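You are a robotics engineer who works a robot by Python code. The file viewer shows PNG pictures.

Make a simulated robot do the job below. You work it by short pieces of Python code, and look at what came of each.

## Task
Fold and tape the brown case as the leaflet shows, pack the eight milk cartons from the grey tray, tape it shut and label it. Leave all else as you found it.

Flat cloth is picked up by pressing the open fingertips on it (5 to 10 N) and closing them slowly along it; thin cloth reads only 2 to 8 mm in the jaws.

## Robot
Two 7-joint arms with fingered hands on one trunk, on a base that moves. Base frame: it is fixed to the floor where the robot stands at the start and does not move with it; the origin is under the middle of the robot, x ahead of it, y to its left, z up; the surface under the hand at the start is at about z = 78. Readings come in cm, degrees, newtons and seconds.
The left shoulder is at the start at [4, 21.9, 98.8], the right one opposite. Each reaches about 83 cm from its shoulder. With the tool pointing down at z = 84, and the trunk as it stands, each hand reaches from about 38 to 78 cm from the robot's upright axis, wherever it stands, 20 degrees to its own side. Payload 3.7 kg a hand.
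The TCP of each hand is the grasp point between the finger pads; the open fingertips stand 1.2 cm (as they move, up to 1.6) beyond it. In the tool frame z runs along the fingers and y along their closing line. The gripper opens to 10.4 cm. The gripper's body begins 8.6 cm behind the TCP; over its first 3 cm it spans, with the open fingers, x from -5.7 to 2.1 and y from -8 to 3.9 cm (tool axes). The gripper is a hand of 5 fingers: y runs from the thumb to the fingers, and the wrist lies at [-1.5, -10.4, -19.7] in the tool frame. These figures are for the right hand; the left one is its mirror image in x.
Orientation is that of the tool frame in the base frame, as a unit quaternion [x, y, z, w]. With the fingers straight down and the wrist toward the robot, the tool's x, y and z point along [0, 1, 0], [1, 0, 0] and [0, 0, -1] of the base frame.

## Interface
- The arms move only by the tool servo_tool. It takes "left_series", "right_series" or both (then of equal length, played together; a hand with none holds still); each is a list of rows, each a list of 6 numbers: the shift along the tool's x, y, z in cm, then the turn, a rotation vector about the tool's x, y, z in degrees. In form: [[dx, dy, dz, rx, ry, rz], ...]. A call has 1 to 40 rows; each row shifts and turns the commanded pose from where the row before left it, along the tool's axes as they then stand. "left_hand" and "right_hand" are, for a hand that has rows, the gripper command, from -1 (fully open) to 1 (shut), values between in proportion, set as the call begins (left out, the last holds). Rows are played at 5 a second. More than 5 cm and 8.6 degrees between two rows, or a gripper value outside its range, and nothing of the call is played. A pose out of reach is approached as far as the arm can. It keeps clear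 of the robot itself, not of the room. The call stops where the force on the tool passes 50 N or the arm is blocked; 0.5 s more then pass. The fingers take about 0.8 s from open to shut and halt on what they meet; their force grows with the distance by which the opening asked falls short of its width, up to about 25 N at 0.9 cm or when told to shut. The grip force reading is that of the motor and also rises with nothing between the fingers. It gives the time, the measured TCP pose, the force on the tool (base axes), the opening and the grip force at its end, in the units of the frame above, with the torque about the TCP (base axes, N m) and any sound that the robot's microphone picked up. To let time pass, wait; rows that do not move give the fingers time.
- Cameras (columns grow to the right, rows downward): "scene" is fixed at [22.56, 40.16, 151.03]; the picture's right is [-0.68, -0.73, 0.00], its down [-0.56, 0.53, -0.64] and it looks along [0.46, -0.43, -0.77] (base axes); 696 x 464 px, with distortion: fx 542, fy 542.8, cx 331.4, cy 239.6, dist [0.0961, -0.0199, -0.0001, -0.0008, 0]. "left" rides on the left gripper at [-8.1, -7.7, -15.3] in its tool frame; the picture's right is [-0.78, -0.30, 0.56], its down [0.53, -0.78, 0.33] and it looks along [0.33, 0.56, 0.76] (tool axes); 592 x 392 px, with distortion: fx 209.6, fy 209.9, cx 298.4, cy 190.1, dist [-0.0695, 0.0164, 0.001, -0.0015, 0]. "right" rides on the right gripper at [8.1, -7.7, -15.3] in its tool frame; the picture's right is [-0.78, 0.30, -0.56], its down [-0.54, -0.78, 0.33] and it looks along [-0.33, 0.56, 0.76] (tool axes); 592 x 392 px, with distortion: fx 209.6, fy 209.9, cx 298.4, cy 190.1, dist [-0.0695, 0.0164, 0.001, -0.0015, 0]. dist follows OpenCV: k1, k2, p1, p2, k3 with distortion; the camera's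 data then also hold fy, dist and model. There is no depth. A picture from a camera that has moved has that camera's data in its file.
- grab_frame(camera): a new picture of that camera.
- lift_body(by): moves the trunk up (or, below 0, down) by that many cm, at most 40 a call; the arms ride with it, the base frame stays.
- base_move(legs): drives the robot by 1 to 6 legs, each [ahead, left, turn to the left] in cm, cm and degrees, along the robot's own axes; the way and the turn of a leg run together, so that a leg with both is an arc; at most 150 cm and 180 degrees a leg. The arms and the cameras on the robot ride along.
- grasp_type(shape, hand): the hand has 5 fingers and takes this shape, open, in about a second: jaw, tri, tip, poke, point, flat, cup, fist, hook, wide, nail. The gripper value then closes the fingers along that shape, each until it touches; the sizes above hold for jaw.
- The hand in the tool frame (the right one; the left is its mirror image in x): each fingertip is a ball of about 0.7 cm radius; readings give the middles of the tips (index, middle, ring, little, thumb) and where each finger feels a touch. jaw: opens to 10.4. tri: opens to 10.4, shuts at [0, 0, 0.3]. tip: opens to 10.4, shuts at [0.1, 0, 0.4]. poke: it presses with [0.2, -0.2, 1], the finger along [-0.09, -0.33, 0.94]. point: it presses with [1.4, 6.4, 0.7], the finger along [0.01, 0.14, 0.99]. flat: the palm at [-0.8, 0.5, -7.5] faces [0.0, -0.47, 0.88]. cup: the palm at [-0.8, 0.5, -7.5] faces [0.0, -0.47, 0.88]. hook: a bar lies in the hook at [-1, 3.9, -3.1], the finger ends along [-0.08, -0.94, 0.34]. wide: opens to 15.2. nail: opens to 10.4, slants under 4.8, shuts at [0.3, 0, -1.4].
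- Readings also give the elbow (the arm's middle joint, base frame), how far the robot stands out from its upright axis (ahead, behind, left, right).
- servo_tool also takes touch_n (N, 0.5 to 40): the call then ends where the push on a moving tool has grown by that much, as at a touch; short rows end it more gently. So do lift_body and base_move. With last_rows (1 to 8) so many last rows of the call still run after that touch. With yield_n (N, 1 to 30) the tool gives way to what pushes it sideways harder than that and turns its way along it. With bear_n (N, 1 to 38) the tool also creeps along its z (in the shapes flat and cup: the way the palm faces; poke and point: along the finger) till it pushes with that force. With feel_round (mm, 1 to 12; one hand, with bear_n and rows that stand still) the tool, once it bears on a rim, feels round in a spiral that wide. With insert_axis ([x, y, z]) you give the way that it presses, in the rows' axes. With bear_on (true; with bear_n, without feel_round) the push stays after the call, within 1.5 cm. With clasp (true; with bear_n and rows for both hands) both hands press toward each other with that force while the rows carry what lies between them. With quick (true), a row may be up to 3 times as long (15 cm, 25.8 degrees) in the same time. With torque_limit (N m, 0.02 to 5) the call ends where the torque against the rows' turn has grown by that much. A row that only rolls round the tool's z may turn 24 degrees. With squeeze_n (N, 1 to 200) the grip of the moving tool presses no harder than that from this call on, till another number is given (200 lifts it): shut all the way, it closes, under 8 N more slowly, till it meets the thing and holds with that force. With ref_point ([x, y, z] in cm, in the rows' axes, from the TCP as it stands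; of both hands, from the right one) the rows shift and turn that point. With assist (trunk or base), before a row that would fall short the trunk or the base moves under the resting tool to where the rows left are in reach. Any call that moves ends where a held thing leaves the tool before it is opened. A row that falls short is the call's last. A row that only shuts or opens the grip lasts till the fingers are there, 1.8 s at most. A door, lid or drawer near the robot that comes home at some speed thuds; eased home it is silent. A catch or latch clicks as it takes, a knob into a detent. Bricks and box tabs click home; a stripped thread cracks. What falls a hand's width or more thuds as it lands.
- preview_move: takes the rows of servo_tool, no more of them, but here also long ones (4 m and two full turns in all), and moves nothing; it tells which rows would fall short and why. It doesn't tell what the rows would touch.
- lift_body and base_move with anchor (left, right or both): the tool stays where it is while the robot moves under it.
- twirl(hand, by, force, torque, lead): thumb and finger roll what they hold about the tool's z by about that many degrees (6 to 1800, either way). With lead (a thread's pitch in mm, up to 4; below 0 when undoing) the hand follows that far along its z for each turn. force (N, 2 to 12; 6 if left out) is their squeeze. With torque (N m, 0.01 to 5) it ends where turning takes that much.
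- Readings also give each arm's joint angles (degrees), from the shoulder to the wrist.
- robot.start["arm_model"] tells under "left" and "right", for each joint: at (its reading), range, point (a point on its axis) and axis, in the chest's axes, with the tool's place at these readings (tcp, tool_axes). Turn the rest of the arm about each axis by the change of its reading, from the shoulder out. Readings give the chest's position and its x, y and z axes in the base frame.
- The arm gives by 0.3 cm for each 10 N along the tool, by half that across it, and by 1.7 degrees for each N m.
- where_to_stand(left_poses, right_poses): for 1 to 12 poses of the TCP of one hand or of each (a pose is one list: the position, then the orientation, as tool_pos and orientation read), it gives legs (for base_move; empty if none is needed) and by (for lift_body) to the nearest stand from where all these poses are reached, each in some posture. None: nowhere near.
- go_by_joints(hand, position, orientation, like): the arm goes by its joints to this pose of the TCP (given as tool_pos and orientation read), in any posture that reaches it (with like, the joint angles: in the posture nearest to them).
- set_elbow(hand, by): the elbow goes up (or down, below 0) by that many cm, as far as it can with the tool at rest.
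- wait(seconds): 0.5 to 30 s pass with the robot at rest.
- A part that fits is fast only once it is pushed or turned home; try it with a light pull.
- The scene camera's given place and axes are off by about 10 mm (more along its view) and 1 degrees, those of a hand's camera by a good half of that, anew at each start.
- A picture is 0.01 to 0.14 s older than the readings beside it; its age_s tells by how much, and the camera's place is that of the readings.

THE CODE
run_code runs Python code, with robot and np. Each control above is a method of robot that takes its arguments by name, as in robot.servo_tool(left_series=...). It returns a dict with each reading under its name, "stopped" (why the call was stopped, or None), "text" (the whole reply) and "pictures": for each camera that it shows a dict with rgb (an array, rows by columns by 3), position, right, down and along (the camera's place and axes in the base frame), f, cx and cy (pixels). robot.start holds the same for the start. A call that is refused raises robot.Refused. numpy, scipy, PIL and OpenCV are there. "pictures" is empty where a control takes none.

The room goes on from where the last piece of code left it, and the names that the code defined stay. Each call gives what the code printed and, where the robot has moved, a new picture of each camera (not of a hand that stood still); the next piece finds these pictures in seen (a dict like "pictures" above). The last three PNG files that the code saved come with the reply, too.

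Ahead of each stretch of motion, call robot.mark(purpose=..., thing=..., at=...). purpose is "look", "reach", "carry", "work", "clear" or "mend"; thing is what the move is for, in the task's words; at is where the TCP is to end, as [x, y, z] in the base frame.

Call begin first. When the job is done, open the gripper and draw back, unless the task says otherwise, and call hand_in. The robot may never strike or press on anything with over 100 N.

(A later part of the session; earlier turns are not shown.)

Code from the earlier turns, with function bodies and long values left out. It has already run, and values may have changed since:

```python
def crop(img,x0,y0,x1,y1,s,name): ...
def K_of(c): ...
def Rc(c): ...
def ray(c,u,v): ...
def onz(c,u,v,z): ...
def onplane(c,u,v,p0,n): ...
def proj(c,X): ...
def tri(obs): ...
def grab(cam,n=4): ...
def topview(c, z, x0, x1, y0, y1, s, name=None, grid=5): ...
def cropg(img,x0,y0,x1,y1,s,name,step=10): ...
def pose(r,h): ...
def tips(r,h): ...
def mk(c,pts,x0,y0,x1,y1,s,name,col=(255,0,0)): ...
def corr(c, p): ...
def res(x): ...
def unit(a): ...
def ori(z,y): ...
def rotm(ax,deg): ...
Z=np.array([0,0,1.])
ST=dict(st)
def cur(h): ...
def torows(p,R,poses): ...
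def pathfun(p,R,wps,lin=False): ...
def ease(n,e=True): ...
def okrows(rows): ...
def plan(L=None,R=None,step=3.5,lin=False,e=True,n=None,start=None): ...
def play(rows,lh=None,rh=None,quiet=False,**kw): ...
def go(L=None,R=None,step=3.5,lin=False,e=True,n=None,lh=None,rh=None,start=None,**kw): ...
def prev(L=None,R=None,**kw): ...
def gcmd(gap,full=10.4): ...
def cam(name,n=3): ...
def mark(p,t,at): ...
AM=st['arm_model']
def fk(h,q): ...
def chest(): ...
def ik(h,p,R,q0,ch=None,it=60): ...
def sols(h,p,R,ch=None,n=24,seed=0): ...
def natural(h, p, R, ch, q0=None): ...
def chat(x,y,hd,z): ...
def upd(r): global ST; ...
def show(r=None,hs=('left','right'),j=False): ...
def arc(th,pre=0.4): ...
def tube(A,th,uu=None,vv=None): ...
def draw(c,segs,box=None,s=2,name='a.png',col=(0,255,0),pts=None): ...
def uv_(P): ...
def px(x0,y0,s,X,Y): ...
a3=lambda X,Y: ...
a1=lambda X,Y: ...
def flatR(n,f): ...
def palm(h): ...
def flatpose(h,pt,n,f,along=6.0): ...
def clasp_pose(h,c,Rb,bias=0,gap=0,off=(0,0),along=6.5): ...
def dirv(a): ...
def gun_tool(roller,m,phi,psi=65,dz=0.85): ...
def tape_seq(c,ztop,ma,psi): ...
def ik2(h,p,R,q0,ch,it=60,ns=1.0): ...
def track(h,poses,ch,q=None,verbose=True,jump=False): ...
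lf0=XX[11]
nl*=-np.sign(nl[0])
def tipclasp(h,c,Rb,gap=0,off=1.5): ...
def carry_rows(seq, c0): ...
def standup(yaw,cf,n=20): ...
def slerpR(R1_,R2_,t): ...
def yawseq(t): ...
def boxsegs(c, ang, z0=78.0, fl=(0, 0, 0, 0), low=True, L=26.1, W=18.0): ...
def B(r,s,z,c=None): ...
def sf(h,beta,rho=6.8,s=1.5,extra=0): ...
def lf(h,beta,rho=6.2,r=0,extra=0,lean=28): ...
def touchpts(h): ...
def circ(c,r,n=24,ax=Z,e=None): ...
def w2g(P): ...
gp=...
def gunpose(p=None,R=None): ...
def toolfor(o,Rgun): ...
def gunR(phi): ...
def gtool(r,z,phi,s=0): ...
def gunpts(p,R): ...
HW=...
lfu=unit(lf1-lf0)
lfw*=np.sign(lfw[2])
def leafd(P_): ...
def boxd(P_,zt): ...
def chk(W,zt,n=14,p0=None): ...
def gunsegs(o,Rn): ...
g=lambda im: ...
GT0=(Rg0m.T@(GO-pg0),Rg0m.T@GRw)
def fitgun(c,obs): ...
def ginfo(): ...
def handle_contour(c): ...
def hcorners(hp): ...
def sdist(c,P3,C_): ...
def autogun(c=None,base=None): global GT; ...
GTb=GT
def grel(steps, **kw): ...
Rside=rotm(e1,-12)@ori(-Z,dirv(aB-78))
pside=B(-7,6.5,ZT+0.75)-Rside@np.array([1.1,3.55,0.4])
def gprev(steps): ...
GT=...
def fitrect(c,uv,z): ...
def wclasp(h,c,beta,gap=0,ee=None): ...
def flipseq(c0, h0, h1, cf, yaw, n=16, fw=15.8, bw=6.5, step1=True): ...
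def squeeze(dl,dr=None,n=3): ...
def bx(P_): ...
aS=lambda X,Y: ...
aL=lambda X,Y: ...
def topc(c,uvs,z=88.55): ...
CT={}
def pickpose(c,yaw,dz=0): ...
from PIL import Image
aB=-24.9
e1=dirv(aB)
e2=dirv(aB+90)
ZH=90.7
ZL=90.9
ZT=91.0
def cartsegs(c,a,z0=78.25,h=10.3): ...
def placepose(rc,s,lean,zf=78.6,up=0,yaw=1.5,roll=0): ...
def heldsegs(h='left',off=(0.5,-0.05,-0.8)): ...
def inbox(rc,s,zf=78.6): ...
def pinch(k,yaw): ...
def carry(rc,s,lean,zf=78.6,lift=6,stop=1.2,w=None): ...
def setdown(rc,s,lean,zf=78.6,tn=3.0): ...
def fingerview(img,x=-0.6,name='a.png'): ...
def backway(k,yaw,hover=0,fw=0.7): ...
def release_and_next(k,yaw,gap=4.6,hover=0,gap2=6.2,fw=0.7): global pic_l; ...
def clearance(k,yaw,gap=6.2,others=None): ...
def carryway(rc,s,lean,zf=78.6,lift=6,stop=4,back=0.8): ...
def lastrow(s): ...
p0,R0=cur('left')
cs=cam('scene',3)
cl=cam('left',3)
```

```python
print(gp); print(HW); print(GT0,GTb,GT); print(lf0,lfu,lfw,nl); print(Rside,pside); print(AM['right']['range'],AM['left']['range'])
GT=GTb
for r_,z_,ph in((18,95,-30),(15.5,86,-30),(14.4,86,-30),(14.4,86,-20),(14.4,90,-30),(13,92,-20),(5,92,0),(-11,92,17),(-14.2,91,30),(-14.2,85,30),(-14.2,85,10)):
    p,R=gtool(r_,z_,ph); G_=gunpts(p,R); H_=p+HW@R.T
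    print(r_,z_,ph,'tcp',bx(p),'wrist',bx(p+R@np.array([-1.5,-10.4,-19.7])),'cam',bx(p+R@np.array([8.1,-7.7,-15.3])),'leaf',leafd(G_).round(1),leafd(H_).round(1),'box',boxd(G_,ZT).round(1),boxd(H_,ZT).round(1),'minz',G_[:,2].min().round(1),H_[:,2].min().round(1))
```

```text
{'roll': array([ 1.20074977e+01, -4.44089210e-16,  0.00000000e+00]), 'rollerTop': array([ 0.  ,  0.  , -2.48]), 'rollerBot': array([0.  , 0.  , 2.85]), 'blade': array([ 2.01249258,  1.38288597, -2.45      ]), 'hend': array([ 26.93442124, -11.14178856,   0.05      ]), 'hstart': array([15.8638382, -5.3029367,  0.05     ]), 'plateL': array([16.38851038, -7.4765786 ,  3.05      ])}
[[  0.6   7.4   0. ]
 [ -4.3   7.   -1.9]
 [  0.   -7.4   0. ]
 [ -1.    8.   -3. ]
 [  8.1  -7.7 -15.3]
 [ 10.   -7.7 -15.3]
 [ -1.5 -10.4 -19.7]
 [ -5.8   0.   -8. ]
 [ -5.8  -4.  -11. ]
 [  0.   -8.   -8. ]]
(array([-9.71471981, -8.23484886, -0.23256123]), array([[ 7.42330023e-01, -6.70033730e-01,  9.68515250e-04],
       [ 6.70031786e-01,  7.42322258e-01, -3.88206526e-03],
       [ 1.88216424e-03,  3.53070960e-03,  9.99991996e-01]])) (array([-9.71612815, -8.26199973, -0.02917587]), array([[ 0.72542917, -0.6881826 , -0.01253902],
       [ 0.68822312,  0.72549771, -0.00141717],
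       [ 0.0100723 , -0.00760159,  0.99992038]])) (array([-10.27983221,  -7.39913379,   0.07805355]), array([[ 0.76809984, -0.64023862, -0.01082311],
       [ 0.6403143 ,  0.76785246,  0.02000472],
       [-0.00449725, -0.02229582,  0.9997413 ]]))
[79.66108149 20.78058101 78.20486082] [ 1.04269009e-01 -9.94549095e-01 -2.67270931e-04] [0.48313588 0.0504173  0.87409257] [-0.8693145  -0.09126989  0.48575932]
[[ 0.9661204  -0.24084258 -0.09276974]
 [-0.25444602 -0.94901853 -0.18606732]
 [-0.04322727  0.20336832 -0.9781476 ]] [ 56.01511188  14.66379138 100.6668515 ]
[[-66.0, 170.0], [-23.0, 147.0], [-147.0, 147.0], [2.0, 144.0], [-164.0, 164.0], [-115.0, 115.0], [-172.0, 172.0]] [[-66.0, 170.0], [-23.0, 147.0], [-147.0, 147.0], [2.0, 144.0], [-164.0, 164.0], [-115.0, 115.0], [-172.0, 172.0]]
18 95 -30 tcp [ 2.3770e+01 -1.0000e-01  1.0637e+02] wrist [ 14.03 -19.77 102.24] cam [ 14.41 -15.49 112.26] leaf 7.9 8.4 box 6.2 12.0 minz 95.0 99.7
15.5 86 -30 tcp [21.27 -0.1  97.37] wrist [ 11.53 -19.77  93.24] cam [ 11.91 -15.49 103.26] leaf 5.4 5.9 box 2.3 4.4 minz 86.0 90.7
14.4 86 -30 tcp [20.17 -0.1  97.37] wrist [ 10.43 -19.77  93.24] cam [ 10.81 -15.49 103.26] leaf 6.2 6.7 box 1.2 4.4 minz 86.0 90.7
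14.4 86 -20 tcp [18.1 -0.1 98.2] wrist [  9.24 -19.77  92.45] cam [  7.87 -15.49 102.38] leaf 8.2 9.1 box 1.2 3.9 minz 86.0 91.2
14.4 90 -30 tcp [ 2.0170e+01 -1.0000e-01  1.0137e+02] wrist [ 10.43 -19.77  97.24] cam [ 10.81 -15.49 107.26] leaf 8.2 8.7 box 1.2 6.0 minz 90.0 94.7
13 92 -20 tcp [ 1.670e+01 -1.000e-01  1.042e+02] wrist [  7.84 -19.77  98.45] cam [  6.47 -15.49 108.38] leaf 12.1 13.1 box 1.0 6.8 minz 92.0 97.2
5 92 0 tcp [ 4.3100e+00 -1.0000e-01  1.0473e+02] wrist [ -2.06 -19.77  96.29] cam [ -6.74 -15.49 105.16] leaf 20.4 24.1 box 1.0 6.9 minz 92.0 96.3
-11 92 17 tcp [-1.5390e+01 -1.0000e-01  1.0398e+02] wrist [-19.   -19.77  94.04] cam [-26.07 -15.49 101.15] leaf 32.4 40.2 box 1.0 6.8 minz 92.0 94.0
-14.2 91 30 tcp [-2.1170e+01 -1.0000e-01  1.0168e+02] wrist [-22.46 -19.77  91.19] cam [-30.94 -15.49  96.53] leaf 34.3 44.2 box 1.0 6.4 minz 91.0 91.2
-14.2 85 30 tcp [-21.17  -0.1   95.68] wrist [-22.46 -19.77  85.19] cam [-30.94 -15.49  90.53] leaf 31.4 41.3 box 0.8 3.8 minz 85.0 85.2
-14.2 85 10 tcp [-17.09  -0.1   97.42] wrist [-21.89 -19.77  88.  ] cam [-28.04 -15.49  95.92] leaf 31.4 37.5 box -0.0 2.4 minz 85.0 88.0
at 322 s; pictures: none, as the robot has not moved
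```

```python
def handS(h,p,R,gap):
    yt=gap/2+0.7; S=[(0,-yt,0.25,.75),(0,-(yt*0.85+1.3),-1.6,1.0),(0,-(yt*0.4+3.2),-5.2,1.25),(0,-3.3,-7,2.1)]
    for x,z in((0.6,0.4),(-1.1,0.4),(-2.8,0),(-4.3,-1.5)):
        S+=[(x,yt,z,.75),(x,yt*0.75+2.2,z-0.9-0.08*yt,.8),(x,yt*0.5+3.5,z-3.1,.9),(x,4.0,-6.7,1.3)]
    S+=[(-0.3,1.5,-8.5,2.2),(-3.3,1.5,-8.5,2.2),(-0.4,-1.5,-10.5,2.5),(-3,-1.5,-10.5,2.5),(-1.5,-5.0,-13.5,3.3),(-1.5,-7.5,-16.5,3.3),(-1.5,-10.4,-19.7,4.2),(8.1,-7.7,-15.3,2.2),(4,-7.5,-16,1.0)]
    S=np.array(S,float)
    if h=='left': S[:,0]*=-1
    return p+S[:,:3]@R.T,S[:,3]
def flapd(P,rad,which,beta):
    # which: near, far, right, left
    d=P-B(0,0,0); r_=d@e1; s_=d@e2; b=np.radians(beta)
    if which in('near','far'): sg=1 if which=='far' else -1; u=13.05-sg*(r_+0.04*s_); t=s_; half=8.6; z=d[:,2]-ZH
    else: sg=1 if which=='left' else -1; u=9-sg*s_; t=r_; half=12.7; z=d[:,2]-ZL
    a=u*np.sin(b)+z*np.cos(b); n=-u*np.cos(b)+z*np.sin(b)
    D=np.sqrt((a-np.clip(a,0,9.2))**2+n**2+np.clip(np.abs(t)-half,0,None)**2)-rad-0.15
    return round(float(D.min()),1),int(D.argmin())
def hh(Lp,Rp):
    D=np.linalg.norm(Lp[0][:,None]-Rp[0][None],axis=2)-Lp[1][:,None]-Rp[1][None]; return round(float(D.min()),1),tuple(int(a) for a in np.unravel_index(D.argmin(),D.shape))
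def sf2(h,beta,rho,s,extra=0,yaw=0,lean=0):
    sg=1 if h=='right' else -1; b=np.radians(beta)
    r=13.05-rho*np.sin(b)+(0.85+extra)*np.cos(b); z=ZH+rho*np.cos(b)+(0.85+extra)*np.sin(b)
    R=rotm(e1,lean)@ori(-Z,dirv(aB+yaw)); return B(sg*r-0.04*s+0.15,s,z)-R@np.array([0,-6.0,0.2]),R
for yaw,lean,s in((0,0,-2.3),(-15,0,-2.3),(-15,8,-1),(0,10,-1),(-20,10,-1.5)):
    print(yaw,lean,s)
    for bR,bL in((0,-4),(30,10),(60,35),(85,60),(92,90)):
        pr=sf2('right',bR,7-2*bR/90,s,yaw=yaw,lean=lean); pl=sf2('left',bL,7.0,2.6,lean=3)
        SR=handS('right',*pr,10.4); SL=handS('left',*pl,10.4)
        print('  ',bR,bL,'hh',hh(SL,SR),'R:',flapd(*SR,'far',bR),flapd(*SR,'right',0),flapd(*SR,'left',0),'L:',flapd(*SL,'near',bL),flapd(*SL,'far',bR),flapd(*SL,'left',0),flapd(*SL,'right',0),'leaf',leafd(SR[0]).round(1))
```

```text
0 0 -2.3
   0 -4 hh (14.3, (5, 1)) R: (-0.5, 1) (5.6, 1) (10.2, 1) L: (-0.3, 0) (13.6, 17) (1.3, 16) (9.8, 6) leaf 9.4
   30 10 hh (9.6, (5, 1)) R: (0.1, 0) (5.5, 3) (9.7, 3) L: (-0.3, 0) (7.3, 13) (1.3, 16) (9.8, 6) leaf 11.3
   60 35 hh (5.4, (19, 27)) R: (0.0, 0) (3.4, 21) (7.8, 27) L: (-0.3, 0) (2.2, 8) (1.3, 16) (9.7, 3) leaf 11.7
   85 60 hh (3.0, (21, 27)) R: (-0.1, 0) (1.9, 23) (5.7, 27) L: (-0.2, 0) (2.4, 4) (1.3, 16) (7.9, 27) leaf 11.0
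   92 90 hh (2.7, (5, 1)) R: (-0.1, 0) (1.5, 23) (5.1, 27) L: (-0.1, 0) (-0.0, 4) (1.0, 19) (4.7, 27) leaf 10.7
-15 0 -2.3
   0 -4 hh (14.0, (7, 26)) R: (-0.5, 1) (5.7, 1) (10.1, 1) L: (-0.3, 0) (13.6, 17) (1.3, 16) (9.8, 6) leaf 10.9
   30 10 hh (9.6, (5, 1)) R: (0.1, 0) (4.7, 21) (10.0, 27) L: (-0.3, 0) (7.3, 13) (1.3, 16) (9.8, 6) leaf 12.9
   60 35 hh (5.4, (20, 26)) R: (0.0, 0) (1.8, 21) (7.8, 27) L: (-0.3, 0) (2.2, 8) (1.3, 16) (9.7, 3) leaf 13.3
   85 60 hh (3.5, (6, 2)) R: (-0.1, 0) (0.2, 21) (5.6, 27) L: (-0.2, 0) (2.4, 4) (1.3, 16) (7.9, 27) leaf 12.6
   92 90 hh (2.6, (5, 1)) R: (-0.1, 0) (0.2, 21) (5.1, 27) L: (-0.1, 0) (-0.0, 4) (1.0, 19) (4.7, 27) leaf 12.2
-15 8 -1
   0 -4 hh (14.0, (5, 1)) R: (-0.5, 1) (6.5, 2) (9.1, 1) L: (-0.3, 0) (13.6, 17) (1.3, 16) (9.8, 6) leaf 10.2
   30 10 hh (9.2, (5, 1)) R: (0.1, 0) (4.2, 21) (9.0, 1) L: (-0.3, 0) (7.3, 13) (1.3, 16) (9.8, 6) leaf 12.1
   60 35 hh (4.8, (5, 1)) R: (0.0, 0) (1.3, 21) (9.0, 1) L: (-0.3, 0) (2.2, 8) (1.3, 16) (9.7, 3) leaf 12.5
   85 60 hh (2.9, (5, 1)) R: (-0.1, 0) (0.2, 21) (6.9, 27) L: (-0.2, 0) (2.4, 4) (1.3, 16) (7.9, 27) leaf 11.8
   92 90 hh (1.6, (5, 1)) R: (-0.1, 0) (0.2, 23) (6.4, 27) L: (-0.1, 0) (-0.0, 4) (1.0, 19) (4.7, 27) leaf 11.5
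0 10 -1
   0 -4 hh (14.0, (5, 1)) R: (-0.5, 1) (6.5, 2) (9.2, 0) L: (-0.3, 0) (13.6, 17) (1.3, 16) (9.8, 6) leaf 8.9
   30 10 hh (9.2, (5, 1)) R: (0.1, 0) (5.1, 23) (9.1, 0) L: (-0.3, 0) (7.3, 13) (1.3, 16) (9.8, 6) leaf 10.8
   60 35 hh (4.9, (5, 1)) R: (0.0, 0) (2.6, 23) (9.1, 3) L: (-0.3, 0) (2.2, 8) (1.3, 16) (9.7, 3) leaf 11.2
   85 60 hh (3.0, (5, 1)) R: (-0.1, 0) (1.1, 23) (7.4, 27) L: (-0.2, 0) (2.4, 4) (1.3, 16) (7.9, 27) leaf 10.5
   92 90 hh (1.7, (5, 1)) R: (-0.1, 0) (0.8, 23) (6.9, 27) L: (-0.1, 0) (-0.0, 4) (1.0, 19) (4.7, 27) leaf 10.2
-20 10 -1.5
   0 -4 hh (14.2, (5, 1)) R: (-0.5, 1) (5.8, 3) (9.6, 1) L: (-0.3, 0) (13.6, 17) (1.3, 16) (9.8, 6) leaf 10.9
   30 10 hh (9.4, (5, 1)) R: (0.1, 0) (3.4, 21) (9.6, 1) L: (-0.3, 0) (7.3, 13) (1.3, 16) (9.8, 6) leaf 12.8
   60 35 hh (5.1, (5, 1)) R: (0.0, 0) (0.3, 21) (9.6, 1) L: (-0.3, 0) (2.2, 8) (1.3, 16) (9.7, 3) leaf 13.2
   85 60 hh (3.3, (5, 1)) R: (-0.1, 0) (-0.8, 21) (7.6, 27) L: (-0.2, 0) (2.4, 4) (1.3, 16) (7.9, 27) leaf 12.5
   92 90 hh (2.1, (5, 1)) R: (-0.1, 0) (-0.9, 23) (7.1, 27) L: (-0.1, 0) (-0.0, 4) (1.0, 19) (4.7, 27) leaf 12.2
at 322 s; pictures: none, as the robot has not moved
```

```python
p0,R0=cur('left'); pr0,Rr0=cur('right')
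sL=lambda b,ex=0,rho=7.0: sf2('left',b,rho,2.6,ex,lean=3)
sR=lambda b,ex=0: sf2('right',b,7.3-2.3*max(b,0)/90,-2.3,ex)
l0=sL(-4,0.8,7.6); r0=sR(0,1.1)
WL=[(p0+2*Z,R0),(B(-4.5,2.7,100),R0),(B(-7.5,2.6,104),l0[1]),(l0[0]+4.5*Z-0.3*e1,l0[1]),l0]
WR=[(B(1,-17,96),slerpR(Rr0,r0[1],0.25)),(B(9,-15.5,105),slerpR(Rr0,r0[1],0.65)),(B(18.5,-6,106),r0[1]),(r0[0]+4.5*Z+0.3*e1,r0[1]),r0]
fL=[sL(b) for b in(0,15,35,60,80,92)]; fR=[sR(b) for b in(15,35,60,85,92,92)]
track('left',WL+fL,chest()); qs=track('right',WR+fR,chest())
def lf2(h,beta,rho=6.2,r=0,extra=0,lean=28,yaw=105):
    sg=1 if h=='left' else -1; b=np.radians(beta)
    s=9.0-rho*np.sin(b)+(0.95+extra)*np.cos(b); z=ZL+rho*np.cos(b)+(0.95+extra)*np.sin(b)
    R=rotm(e1,-sg*lean)@ori(-Z,dirv(aB+yaw)); tip=np.array([0,0.5,0.35])
    return B(r,sg*s,z)-R@tip,R
SL=handS('left',*fL[-1],10.4)
for yaw,lean,r_ in((105,28,2),(75,28,2),(60,25,2),(45,25,2),(30,25,4)):
    print(yaw,lean)
    for b in(0,30,60,90):
        pr=lf2('right',b,r=r_,yaw=yaw,lean=lean); SR=handS('right',*pr,0)
        print('  ',b,hh(SL,SR),flapd(*SR,'right',b),flapd(*SL,'right',b))
    track('right',[(B(12,-3,103),r0[1]),(B(4,-12,103),slerpR(r0[1],pr[1],0.7)),lf2('right',0,r=r_,yaw=yaw,lean=lean),pr],chest(),q=qs[-1])
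f,_=pathfun(pr0,Rr0,WR)
for t in np.linspace(0,1,12):
    SR=handS('right',*f(t),10.4); print(bx(f(t)[0]),flapd(*SR,'right',0),flapd(*SR,'far',0),leafd(SR[0]).round(1))
```

```text
l [55.  8. 90.] [ 107.   34. -107.  142.   56.  -82.  104.] 0.0 el [ 59.  39. 118.] wr [ 46.  14. 110.]
l [ 57.   7. 100.] [116.  37. -94. 134.  76. -83.  91.] 0.0 el [ 57.  41. 122.] wr [ 48.  13. 120.]
l [ 54.   9. 104.] [124.  36. -90. 135.  87. -87.  90.] 0.0 el [ 55.  41. 125.] wr [ 45.  13. 124.]
l [ 52.   9. 103.] [125.  36. -90. 140.  87. -87.  95.] 0.0 el [ 55.  41. 126.] wr [ 43.  14. 123.]
l [53.  9. 98.] [119.  35. -96. 142.  77. -86. 100.] 0.8 el [ 56.  40. 124.] wr [ 44.  14. 118.]
l [54.  9. 98.] [118.  34. -97. 141.  75. -85.  98.] 0.1 el [ 57.  40. 123.] wr [ 45.  14. 118.]
l [56.  8. 98.] [116.  35. -97. 138.  73. -85.  95.] 0.0 el [ 57.  40. 122.] wr [ 46.  13. 118.]
l [58.  7. 97.] [113.  34. -97. 134.  70. -84.  91.] 0.0 el [ 58.  39. 121.] wr [ 48.  12. 117.]
l [60.  6. 95.] [108.  33. -98. 130.  65. -83.  89.] 0.0 el [ 59.  39. 119.] wr [ 51.  11. 115.]
l [61.  6. 93.] [103.  33. -98. 128.  61. -83.  88.] 0.0 el [ 59.  38. 116.] wr [ 52.  10. 113.]
l [61.  5. 92.] [100.  33. -98. 128.  57. -83.  88.] 0.0 el [ 59.  38. 115.] wr [ 52.  10. 111.]
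r [ 54. -13.  96.] [ 46.  53. -30. 118.  97. -92. 132.] 0.0 el [ 26. -40.  98.] wr [ 49. -27. 112.]
r [ 62. -15. 105.] [ 99.  42. -72.  99.  92. -98.  99.] 0.0 el [ 36. -37. 115.] wr [ 56. -20. 126.]
r [ 74. -10. 106.] [110.  18. -90.  80.  72. -87.  71.] 0.0 el [ 43. -27. 121.] wr [ 64.  -7. 126.]
r [ 79.  -8. 103.] [105.  10. -91.  68.  69. -83.  68.] 0.0 el [ 46. -23. 118.] wr [ 68.  -5. 122.]
r [78. -8. 98.] [100.  12. -91.  72.  64. -82.  72.] 0.0 el [ 46. -24. 116.] wr [ 68.  -5. 118.]
r [76. -7. 98.] [100.  14. -91.  80.  63. -85.  77.] 0.0 el [ 46. -25. 116.] wr [ 65.  -4. 118.]
r [74. -6. 97.] [ 99.  15. -92.  86.  62. -85.  82.] 0.0 el [ 46. -26. 115.] wr [ 64.  -3. 116.]
r [72. -5. 95.] [ 98.  15. -93.  90.  61. -85.  86.] 0.0 el [ 45. -26. 115.] wr [ 62.  -2. 114.]
r [72. -5. 92.] [ 96.  16. -94.  92.  58. -85.  88.] 0.0 el [ 46. -26. 113.] wr [ 62.  -2. 112.]
r [72. -5. 92.] [ 95.  16. -94.  91.  57. -85.  88.] 0.0 el [ 46. -26. 113.] wr [ 62.  -2. 111.]
r [72. -5. 92.] [ 94.  16. -94.  91.  57. -85.  88.] 0.0 el [ 46. -26. 113.] wr [ 62.  -2. 111.]
105 28
   0 (5.8, (27, 7)) (-0.6, 12) (4.5, 27)
   30 (4.4, (7, 13)) (-0.5, 9) (4.4, 3)
   60 (1.8, (7, 13)) (-0.0, 8) (2.1, 6)
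   90 (0.7, (7, 14)) (-0.4, 0) (0.9, 4)
r [ 70.  -5. 103.] [109.  17. -91.  93.  71. -91.  85.] 0.0 el [ 44. -26. 120.] wr [ 59.  -2. 123.]
r [ 59. -10. 103.] [ 86.  60. -70. 121.  99. -47.  -2.] 0.0 el [ 27. -42. 110.] wr [ 48. -23. 118.]
r [57. -7. 97.] [ 64.  52. -57. 109. 122. -57. -55.] 0.0 el [ 30. -40. 102.] wr [ 54. -25. 110.]
r [60. -1. 92.] [ 58.  40. -58. 105. 109. -53. -51.] 0.0 el [ 34. -36.  98.] wr [ 57. -19. 105.]
75 28
   0 (7.3, (27, 7)) (-0.7, 9) (4.5, 27)
   30 (4.6, (20, 6)) (-0.5, 5) (4.4, 3)
   60 (2.0, (20, 6)) (-0.0, 4) (2.1, 6)
   90 (1.7, (7, 6)) (-0.4, 0) (0.9, 4)
r [ 70.  -5. 103.] [109.  17. -91.  93.  71. -91.  85.] 0.0 el [ 44. -26. 120.] wr [ 59.  -2. 123.]
r [ 59. -10. 103.] [ 92.  60. -75. 127.  81. -50.  34.] 0.0 el [ 27. -42. 111.] wr [ 46. -21. 118.]
r [57. -7. 97.] [ 72.  62. -71. 122. 103. -35. -12.] 0.0 el [ 26. -42. 106.] wr [ 48. -24. 110.]
r [60. -1. 92.] [ 67.  48. -75. 118.  81. -31.   2.] 0.0 el [ 32. -39. 102.] wr [ 51. -17. 104.]
60 25
   0 (7.9, (20, 6)) (-0.9, 9) (4.5, 27)
   30 (4.7, (20, 6)) (-0.5, 5) (4.4, 3)
   60 (2.1, (7, 6)) (-0.0, 4) (2.1, 6)
   90 (1.5, (7, 6)) (-0.3, 0) (0.9, 4)
r [ 70.  -5. 103.] [109.  17. -91.  93.  71. -91.  85.] 0.0 el [ 44. -26. 120.] wr [ 59.  -2. 123.]
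r [ 59. -10. 103.] [ 96.  57. -77. 128.  75. -57.  50.] 0.0 el [ 29. -42. 113.] wr [ 46. -19. 119.]
r [57. -7. 97.] [ 79.  62. -76. 128.  81. -37.  23.] 0.0 el [ 26. -42. 108.] wr [ 46. -21. 111.]
r [60. -1. 92.] [ 70.  47. -76. 124.  58. -39.  37.] 0.0 el [ 33. -39. 103.] wr [ 49. -15. 106.]
45 25
   0 (7.2, (27, 27)) (-0.5, 4) (4.5, 27)
   30 (4.2, (27, 27)) (-0.4, 5) (4.4, 3)
   60 (1.1, (27, 27)) (-0.0, 4) (2.1, 6)
   90 (-0.7, (27, 27)) (-0.4, 12) (0.9, 4)
r [ 70.  -5. 103.] [109.  17. -91.  93.  71. -91.  85.] 0.0 el [ 44. -26. 120.] wr [ 59.  -2. 123.]
r [ 59. -10. 103.] [ 98.  55. -79. 129.  71. -63.  64.] 0.0 el [ 30. -41. 114.] wr [ 45. -17. 119.]
r [57. -7. 97.] [ 82.  61. -78. 133.  64. -45.  53.] 0.0 el [ 27. -42. 108.] wr [ 45. -19. 112.]
r [60. -1. 92.] [ 71.  45. -77. 128.  44. -50.  63.] 0.0 el [ 34. -38. 103.] wr [ 48. -12. 106.]
30 25
   0 (5.4, (27, 27)) (-0.8, 5) (4.5, 27)
   30 (2.9, (27, 27)) (-0.3, 4) (4.4, 3)
   60 (-0.1, (27, 27)) (-0.1, 4) (2.1, 6)
   90 (-3.3, (27, 27)) (-0.6, 12) (0.9, 4)
r [ 70.  -5. 103.] [109.  17. -91.  93.  71. -91.  85.] 0.0 el [ 44. -26. 120.] wr [ 59.  -2. 123.]
r [ 59. -10. 103.] [101.  52. -81. 130.  70. -70.  77.] 0.0 el [ 31. -40. 115.] wr [ 45. -15. 120.]
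r [59. -8. 97.] [ 85.  57. -79. 132.  57. -55.  72.] 0.0 el [ 29. -41. 109.] wr [ 45. -17. 112.]
r [62. -1. 92.] [ 74.  41. -79. 127.  41. -60.  80.] 0.0 el [ 36. -37. 104.] wr [ 48. -11. 107.]
[  0.23 -14.06  88.77] (3.8, 0) (12.7, 0) 27.2
[  0.45 -15.56  91.95] (4.6, 0) (13.6, 0) 28.9
[  0.85 -16.68  94.89] (5.1, 0) (13.7, 4) 30.2
[  1.46 -17.28  97.66] (5.9, 0) (13.2, 4) 31.1
[  3.22 -17.25 100.6 ] (6.9, 0) (11.6, 4) 30.9
[  5.71 -16.7  103.19] (7.9, 0) (9.5, 4) 29.8
[  8.37 -15.78 104.81] (7.3, 4) (7.8, 4) 27.9
[ 10.84 -14.28 105.36] (6.8, 4) (6.8, 4) 25.5
[ 13.5  -11.66 105.74] (6.0, 0) (7.0, 4) 22.4
[ 16.46  -8.3  105.96] (5.3, 0) (6.0, 0) 18.7
[ 20.31  -3.89 104.94] (6.2, 0) (4.0, 0) 13.4
[21.24 -2.3  98.2 ] (5.9, 1) (0.6, 1) 8.7
at 322 s; pictures: none, as the robot has not moved
```

```python
def sf2(h,beta,rho,s,extra=0,yaw=0,lean=0,pitch=0):
    sg=1 if h=='right' else -1; b=np.radians(beta)
    r=13.05-rho*np.sin(b)+(0.85+extra)*np.cos(b); z=ZH+rho*np.cos(b)+(0.85+extra)*np.sin(b)
    R=rotm(e2,pitch)@rotm(e1,lean)@ori(-Z,dirv(aB+yaw)); return B(sg*r-0.04*s+0.15,s,z)-R@np.array([0,-6.0,0.2]),R
sL=lambda b,ex=0,rho=7.0: sf2('left',b,rho,2.6,ex,lean=3,pitch=max(0,8-8*max(b,0)/45))
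l0=sL(-4,0.9,7.6)
WL=[(p0+2*Z,R0),(B(-4.5,2.7,100),R0),(B(-7.5,2.6,104),l0[1]),(l0[0]+4.5*Z-0.3*e1,l0[1]),l0]
pv=robot.preview_move(**plan(L=WL+[sL(b) for b in(0,15,35,60,80,92)],R=WR+fR,step=4.9,e=False)); print(pv['text'][:400])
if 'every row is in reach' in pv['text']:
    mark('clear','milk carton',WL[1][0])
    rows=plan(L=WL[:2],R=WR[:1],step=3.5)
    rows['left_series']=[[0,0,0.1,0,0,0]]+[[0.]*6]*2+rows['left_series']; rows['right_series']=[[0.]*6]*3+rows['right_series']
    r=play(rows,lh=gcmd(4.6))
    mark('reach','short top flaps of the case',l0[0])
    r=go(L=WL[2:],R=WR[1:],lh=-1,rh=-1,step=4.0,squeeze_n=200); show(j=True)
    cs=cam('scene',3); cropg(cs['rgb'],200,40,520,380,3,'a.png')
```

```text
every row is in reach
left fingertips at the last pose, as now bent (base frame): [[63.2, 4.0, 91.0], [63.7, 5.5, 91.1], [64.4, 7.0, 91.6], [64.8, 8.4, 92.9], [58.8, 6.5, 91.1]]
right fingertips at the last pose, as now bent (base frame): [[75.6, -6.1, 91.3], [75.0, -7.7, 91.3], [74.4, -9.2, 91.7], [73.9, -10.7, 92.9], [68.3, -3.3, 91.4]]
t=326.0 stop=
 l p=[57.09, 7.52, 99.9] F=[0.1, -0.3, -0.8] T=[0.02, 0.0, 0.03] gap=4.55 g=0.1
 r p=[53.74, -12.66, 95.97] F=[0.4, -0.2, 0.3] T=[-0.01, -0.03, -0.01] gap=6.35 g=0.0
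t=330.7 stop=
 l p=[52.66, 9.03, 97.38] F=[-1.3, 1.0, -0.3] T=[0.04, 0.0, 0.0] gap=9.75 g=0.0
 r p=[78.2, -8.28, 98.0] F=[-0.7, 0.1, 0.0] T=[-0.01, 0.01, 0.0] gap=10.07 g=0.1
t=330.7 stop=
 l p=[52.66, 9.03, 97.38] F=[-1.3, 1.0, -0.3] T=[0.04, 0.0, 0.0] gap=9.75 g=0.0 q=[128.6, 31.8, -106.0, 138.0, 86.4, -74.8, 95.2] el=[54.48, 39.48, 126.97]
 r p=[78.2, -8.28, 98.0] F=[-0.7, 0.1, 0.0] T=[-0.01, 0.01, 0.0] gap=10.07 g=0.1 q=[95.0, 12.3, -82.8, 73.3, 57.5, -86.5, 69.2] el=[46.29, -24.55, 113.18]
at 331 s; pictures: scene, right, left, a.png
```

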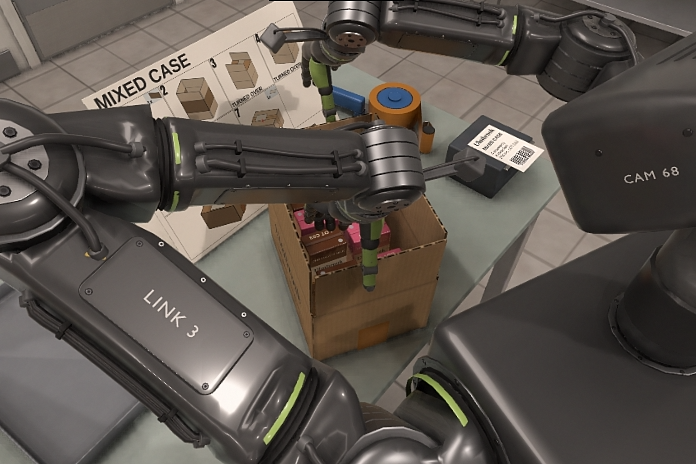

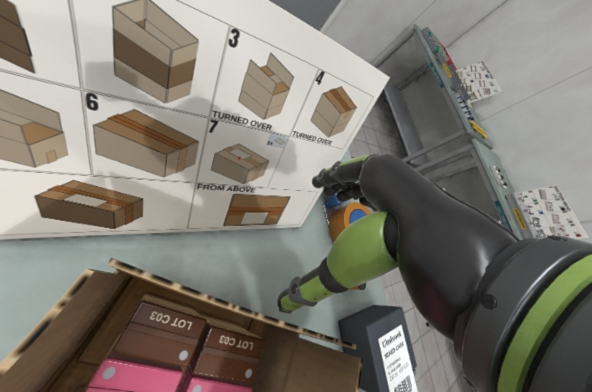

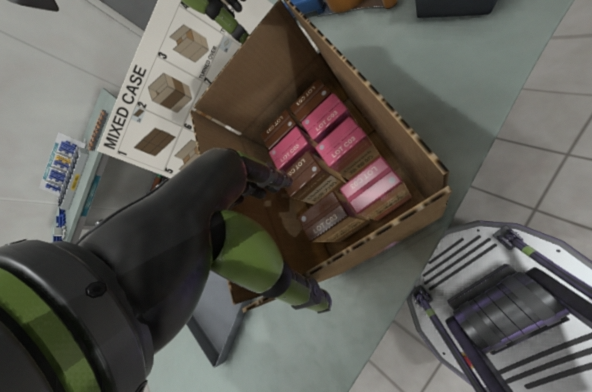

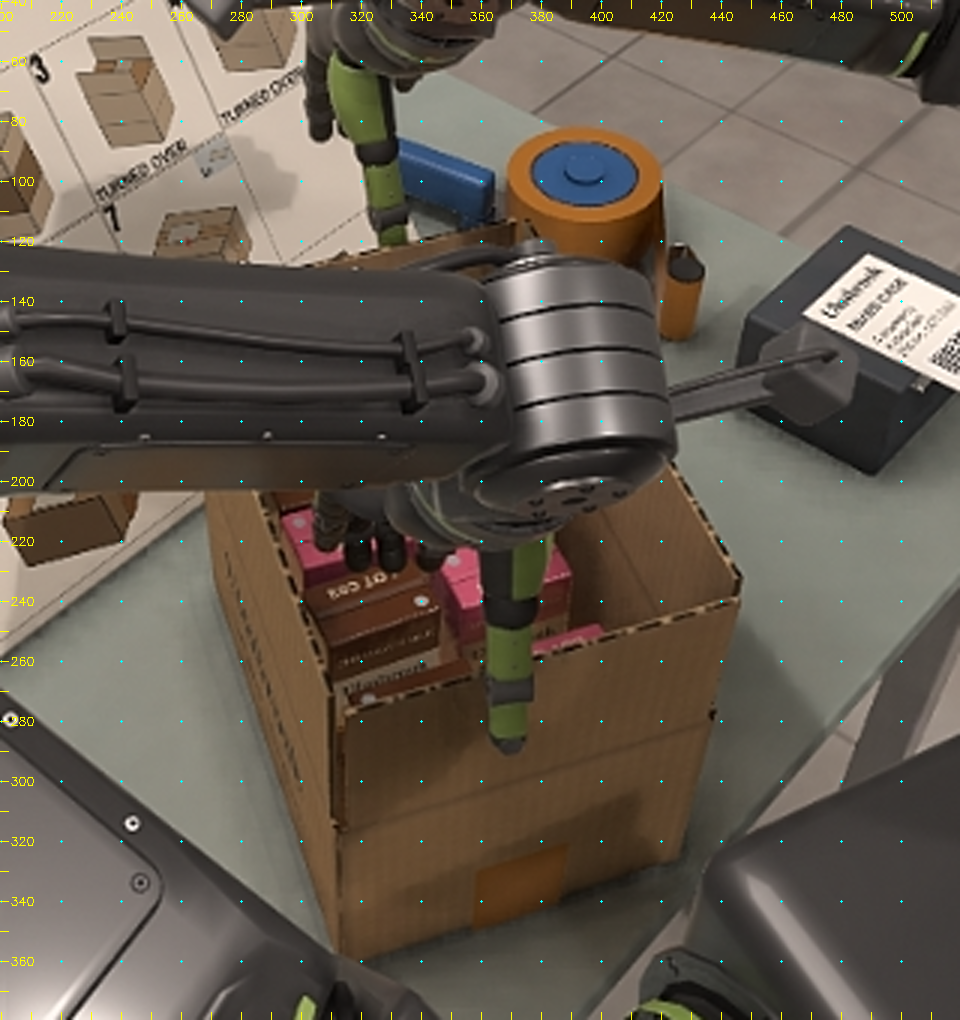

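```python
crL=cam('right',6); clP=cam('left',4)
bR=[0,8,17,27,37,47,57,67,77,85,90,92,92,92,92]; bL=[-4,0,5,12,20,28,36,44,52,60,68,76,83,88,91]
rows={'left_series':torows(*cur('left'),[sL(b,0,7.5-0.5*min(1,max(b,0)/40)) for b in bL]),'right_series':torows(*cur('right'),[sR(b) for b in bR])}
print(okrows(rows['left_series']),okrows(rows['right_series']))
mark('work','short top flaps of the case',sL(91)[0])
r=play(rows)
print([None if t is None else bx(t) for t in touchpts('left')],[None if t is None else bx(t) for t in touchpts('right')])
cs=cam('scene',3); cropg(cs['rgb'],200,40,520,380,3,'a.png')
Image.fromarray(g(cam('left',2)['rgb'])).resize((1184,784),Image.LANCZOS).save('b.png')
```

```text
True True
t=337.4 stop=
 l p=[60.98, 5.55, 91.87] F=[-2.5, 1.6, 5.6] T=[0.01, 0.05, -0.01] gap=9.72 g=0.1 touch=[None, [0.71, 5.98, 1.2], None, None, [-0.04, -5.72, 0.83]]
 r p=[71.94, -4.85, 91.84] F=[-0.3, -0.1, -0.1] T=[-0.04, -0.03, -0.03] gap=10.07 g=0.0
[None, array([ 5.86,  3.49, 90.68]), None, None, array([-5.85,  2.69, 91.06])] [None, None, None, None, None]
at 338 s; pictures: scene, right, left, a.png, b.png
```

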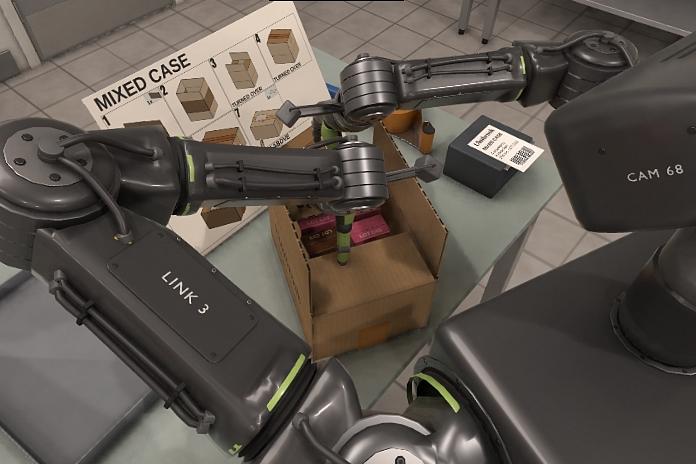

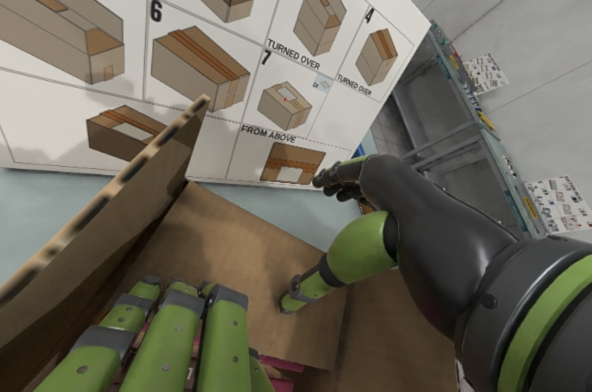

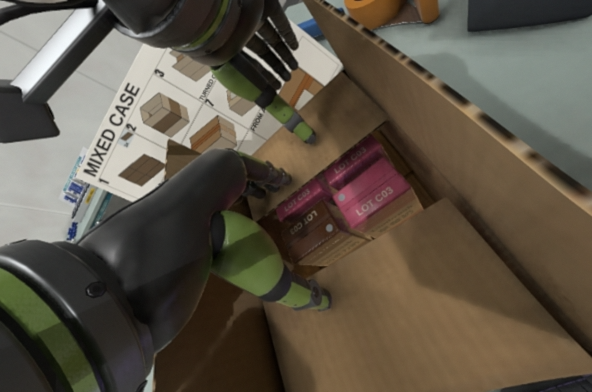

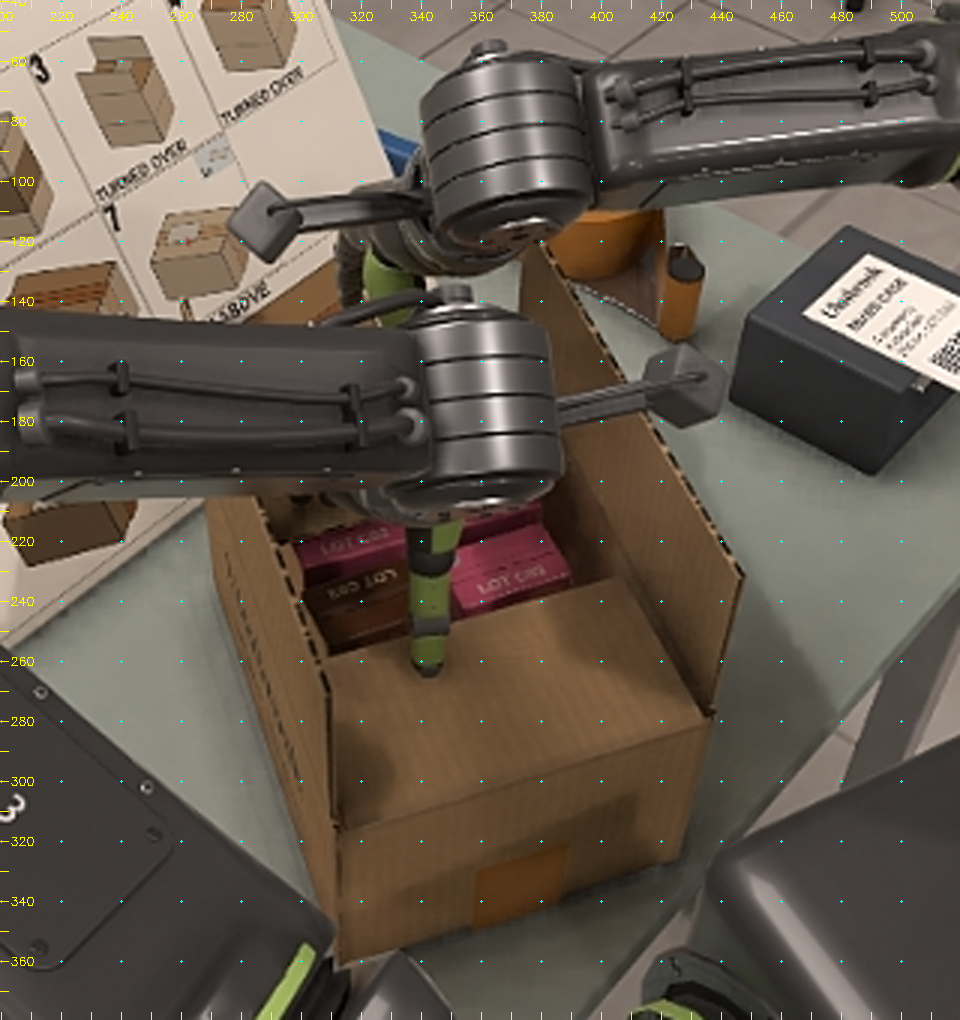

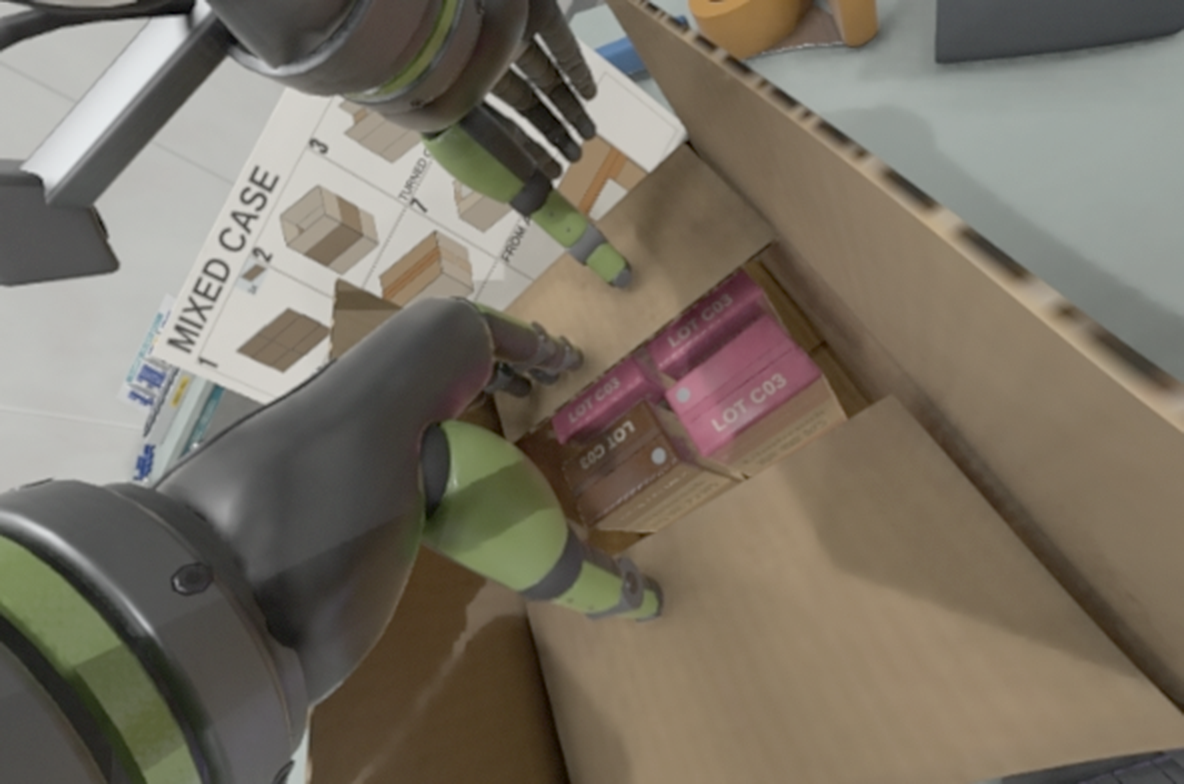

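```python
pl,Rl=cur('left'); pr0,Rr0=cur('right')
lR=lambda b,ex=0,rho=6.4: lf2('right',b,rho=rho,r=2.5,extra=ex,lean=28,yaw=72)
t0=lR(-3,1.6)
WR=[(B(13,-2.5,99),Rr0),(B(11.5,-6,104),slerpR(Rr0,t0[1],0.35)),(B(5,-13,103),slerpR(Rr0,t0[1],0.85)),t0]
SL=handS('left',pl,Rl,10.4); f,_=pathfun(pr0,Rr0,WR)
for t in np.linspace(0,1,12):
    SR=handS('right',*f(t),0 if t>0.2 else 8); print(bx(f(t)[0]),flapd(*SR,'right',-3),hh(SL,SR))
pv=robot.preview_move(**plan(R=WR+[lR(b) for b in(20,45,70,90)],step=4.9,e=False)); print(pv['text'][:300])
if 'every row is in reach' in pv['text']:
    mark('reach','right long top flap',t0[0])
    r=go(L=[(pl-0.4*Z,Rl)],R=WR,rh=1,step=4.0); show(j=True,hs=['right'])
    cs=cam('scene',3); cropg(cs['rgb'],200,40,520,380,3,'a.png')
```

```text
[14.2  -2.12 91.84] (2.2, 23) (3.1, (6, 1))
[13.41 -2.32 97.1 ] (4.7, 21) (3.6, (7, 1))
[ 12.71  -2.73 100.08] (4.9, 16) (4.4, (7, 0))
[ 12.3   -3.67 102.16] (2.9, 12) (7.9, (7, 1))
[ 11.96  -4.92 103.57] (3.1, 12) (8.0, (26, 27))
[ 11.39  -6.18 104.  ] (3.0, 12) (8.6, (26, 27))
[ 10.38  -7.66 103.95] (2.7, 12) (9.0, (27, 27))
[  9.04  -9.4  103.82] (2.4, 0) (9.2, (27, 27))
[  7.5 -11.1 103.6] (2.6, 4) (10.5, (27, 27))
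[  5.9  -12.47 103.26] (2.8, 4) (11.7, (20, 5))
[  4.3  -13.1  102.12] (2.4, 4) (10.8, (27, 6))
[  2.35 -12.47  97.24] (-0.1, 5) (8.9, (27, 7))
every row is in reach
right fingertips at the last pose, as now bent (base frame): [[64.0, 3.4, 94.4], [65.4, 2.4, 94.1], [66.6, 1.3, 94.2], [67.2, -0.7, 95.5], [57.0, -4.5, 89.2]]
t=344.5 stop=
 l p=[61.03, 5.46, 91.41] F=[-0.6, 1.7, 4.7] T=[0.01, -0.02, 0.0] gap=9.45 g=0.0 touch=[None, [0.69, 6.18, 1.22], None, None, [-0.28, -6.07, 0.88]]
 r p=[56.94, -9.24, 97.14] F=[0.1, -0.6, -0.9] T=[0.06, 0.02, -0.01] gap=4.08 g=0.1
t=344.5 stop=
 r p=[56.94, -9.24, 97.14] F=[0.1, -0.6, -0.9] T=[0.06, 0.02, -0.01] gap=4.08 g=0.1 q=[68.1, 64.5, -65.4, 122.7, 103.9, -37.0, -11.8] el=[24.28, -42.39, 105.31]
at 345 s; pictures: scene, right, left, a.png
```

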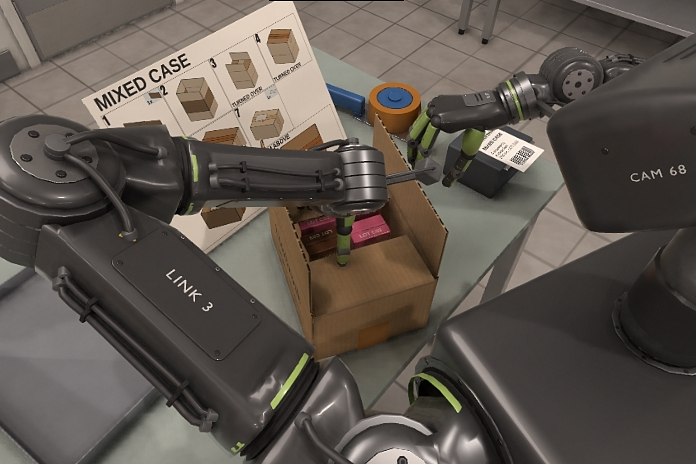

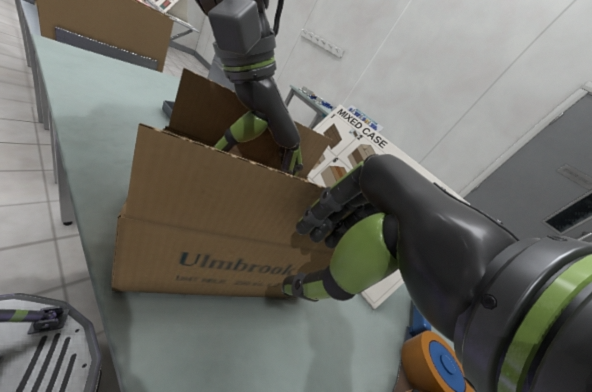

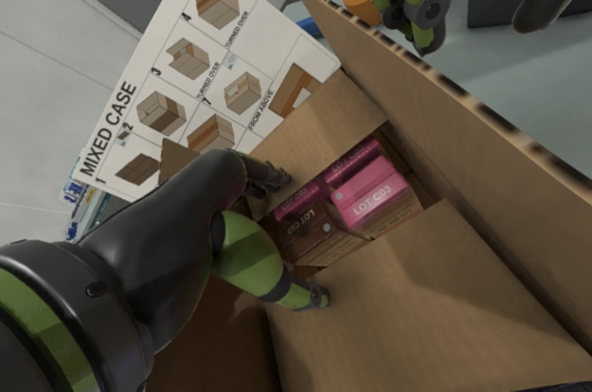

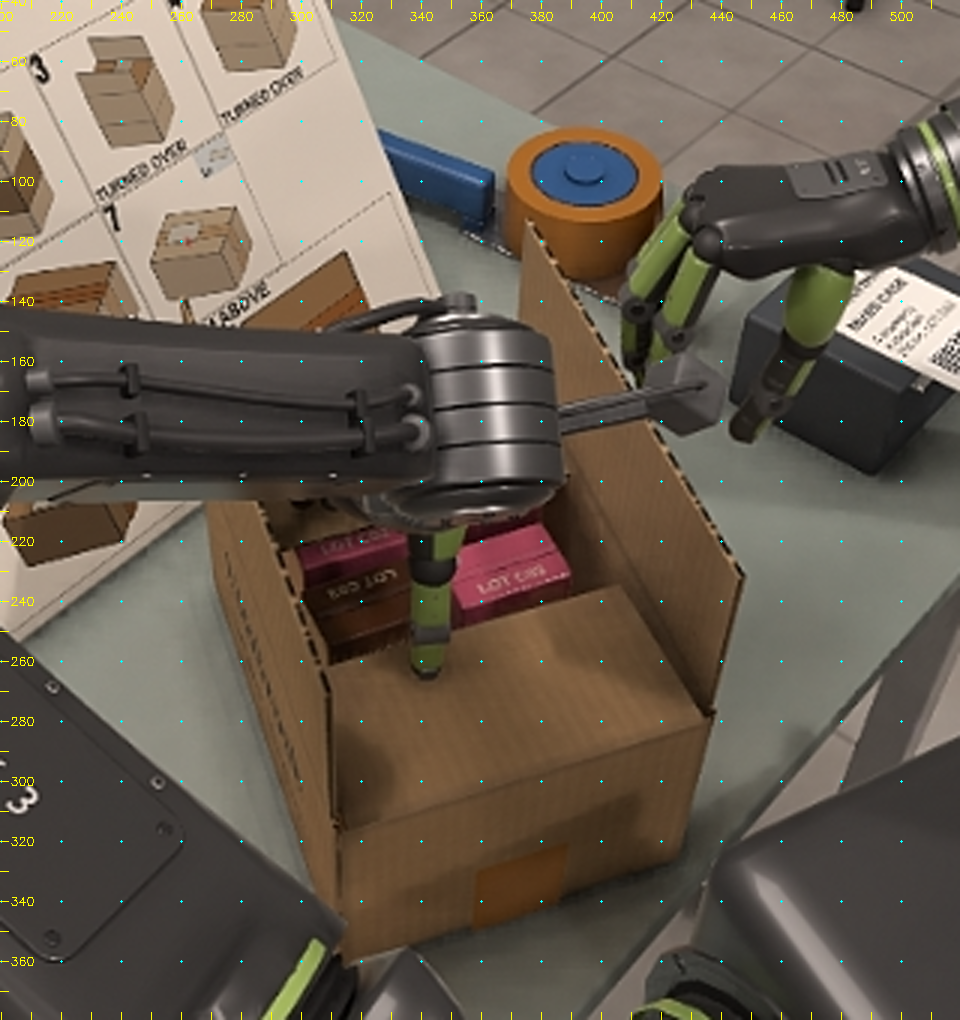

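```python
print(ST['right_fingertips'], ST['right_shape']); print(r['text'][:1500])
print([bx(t) for t in tips(ST,'right')])
```

```text
[[0.59, 0.15, 0.31], [-1.1, 0.38, 0.45], [-2.69, 0.42, 0.16], [-4.25, 0.57, -1.31], [0.06, -4.92, 0.39]] jaw
time: 344.5
left_tool_pos: [61.03, 5.46, 91.41]
left_orientation: [0.842, 0.539, 0.022, -0.016]
left_wrist_force: [-0.6, 1.7, 4.7]
left_torque: [0.01, -0.02, 0.0]
left_finger_gap: 9.45
left_grip_force: 0.0
left_shape: jaw
left_fingertips: [[-0.66, 5.7, 0.29], [1.18, 5.94, 0.35], [2.68, 5.88, -0.03], [4.31, 5.68, -1.95], [0.02, -5.59, 0.27]]
left_touch: [-, [0.69, 6.18, 1.22], -, -, [-0.28, -6.07, 0.88]]
left_joint angles: [117.2, 28.2, -116.2, 128.1, 62.3, -69.0, 97.2]
left_elbow: [57.67, 36.7, 122.56]
right_tool_pos: [56.94, -9.24, 97.14]
right_orientation: [0.356, 0.903, 0.241, 0.013]
right_wrist_force: [0.1, -0.6, -0.9]
right_torque: [0.06, 0.02, -0.01]
right_finger_gap: 4.08
right_grip_force: 0.1
right_shape: jaw
right_fingertips: [[0.59, 0.15, 0.31], [-1.1, 0.38, 0.45], [-2.69, 0.42, 0.16], [-4.25, 0.57, -1.31], [0.06, -4.92, 0.39]]
right_joint angles: [68.1, 64.5, -65.4, 122.7, 103.9, -37.0, -11.8]
right_elbow: [24.28, -42.39, 105.31]
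left joints allow a turn about the tool's z of: [240.0, -130.0]
right joints allow a turn about the tool's z of: [150.0, -180.0]
trunk travel left (down, up): [-34.0, 13.2]
robot x, y, heading: [19.46, 10.32, -15.3]
stands out: [49.2, 37.9, 42.4, 57.0]
chest position: [19.64, 10.28, 110.31]
chest axes: [[0.9647, -0.2634, -0.0012], [0.2634, 0.9647, 0.0006], [0.001, -0.0009, 1.0]]
[array([  1.93, -11.98,  97.02]), array([  3.61, -12.19,  96.75]), array([  5.13, -12.73,  96.79]), array([  6.66, -13.72,  97.92]), array([  0.85, -16.35,  94.62])]
at 345 s; pictures: none, as the robot has not moved
```

```python
mark('work','right long top flap',lR(90)[0])
r=go(R=[lR(-2,0.7)],n=3,e=False,rh=0.9,quiet=True); show(r,['right']); print(ST['right_fingertips'])
if r['right_finger_gap']<1.2:
    rows={'right_series':torows(*cur('right'),[lR(b,0.7*max(0,1-b/60)) for b in(3,11,20,30,40,50,60,69,76,81)])}
    r=play(rows); print([None if t is None else bx(t) for t in touchpts('right')])
    cs=cam('scene',3); cropg(cs['rgb'],200,40,520,380,3,'a.png')
```

```text
t=346.0 stop=
 r p=[57.33, -8.22, 97.48] F=[-0.2, -0.5, -0.2] T=[-0.01, -0.02, 0.0] gap=0.68 g=0.0 touch=[None, [-0.87, 3.69, -1.44], None, None, None]
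[[0.63, 0.75, 0.3], [-1.03, 0.8, 0.33], [-2.7, 0.95, 0.04], [-4.3, 1.2, -1.24], [-0.01, -0.69, 0.2]]
t=348.6 stop=
 r p=[60.35, -1.0, 93.23] F=[-1.4, -1.9, 5.5] T=[0.0, 0.06, 0.05] gap=0.49 g=0.1 touch=[None, None, None, None, [0.39, -1.05, 1.22]]
[None, None, None, None, array([ 1.38, -3.7 , 91.74])]
at 349 s; pictures: scene, right, a.png
```

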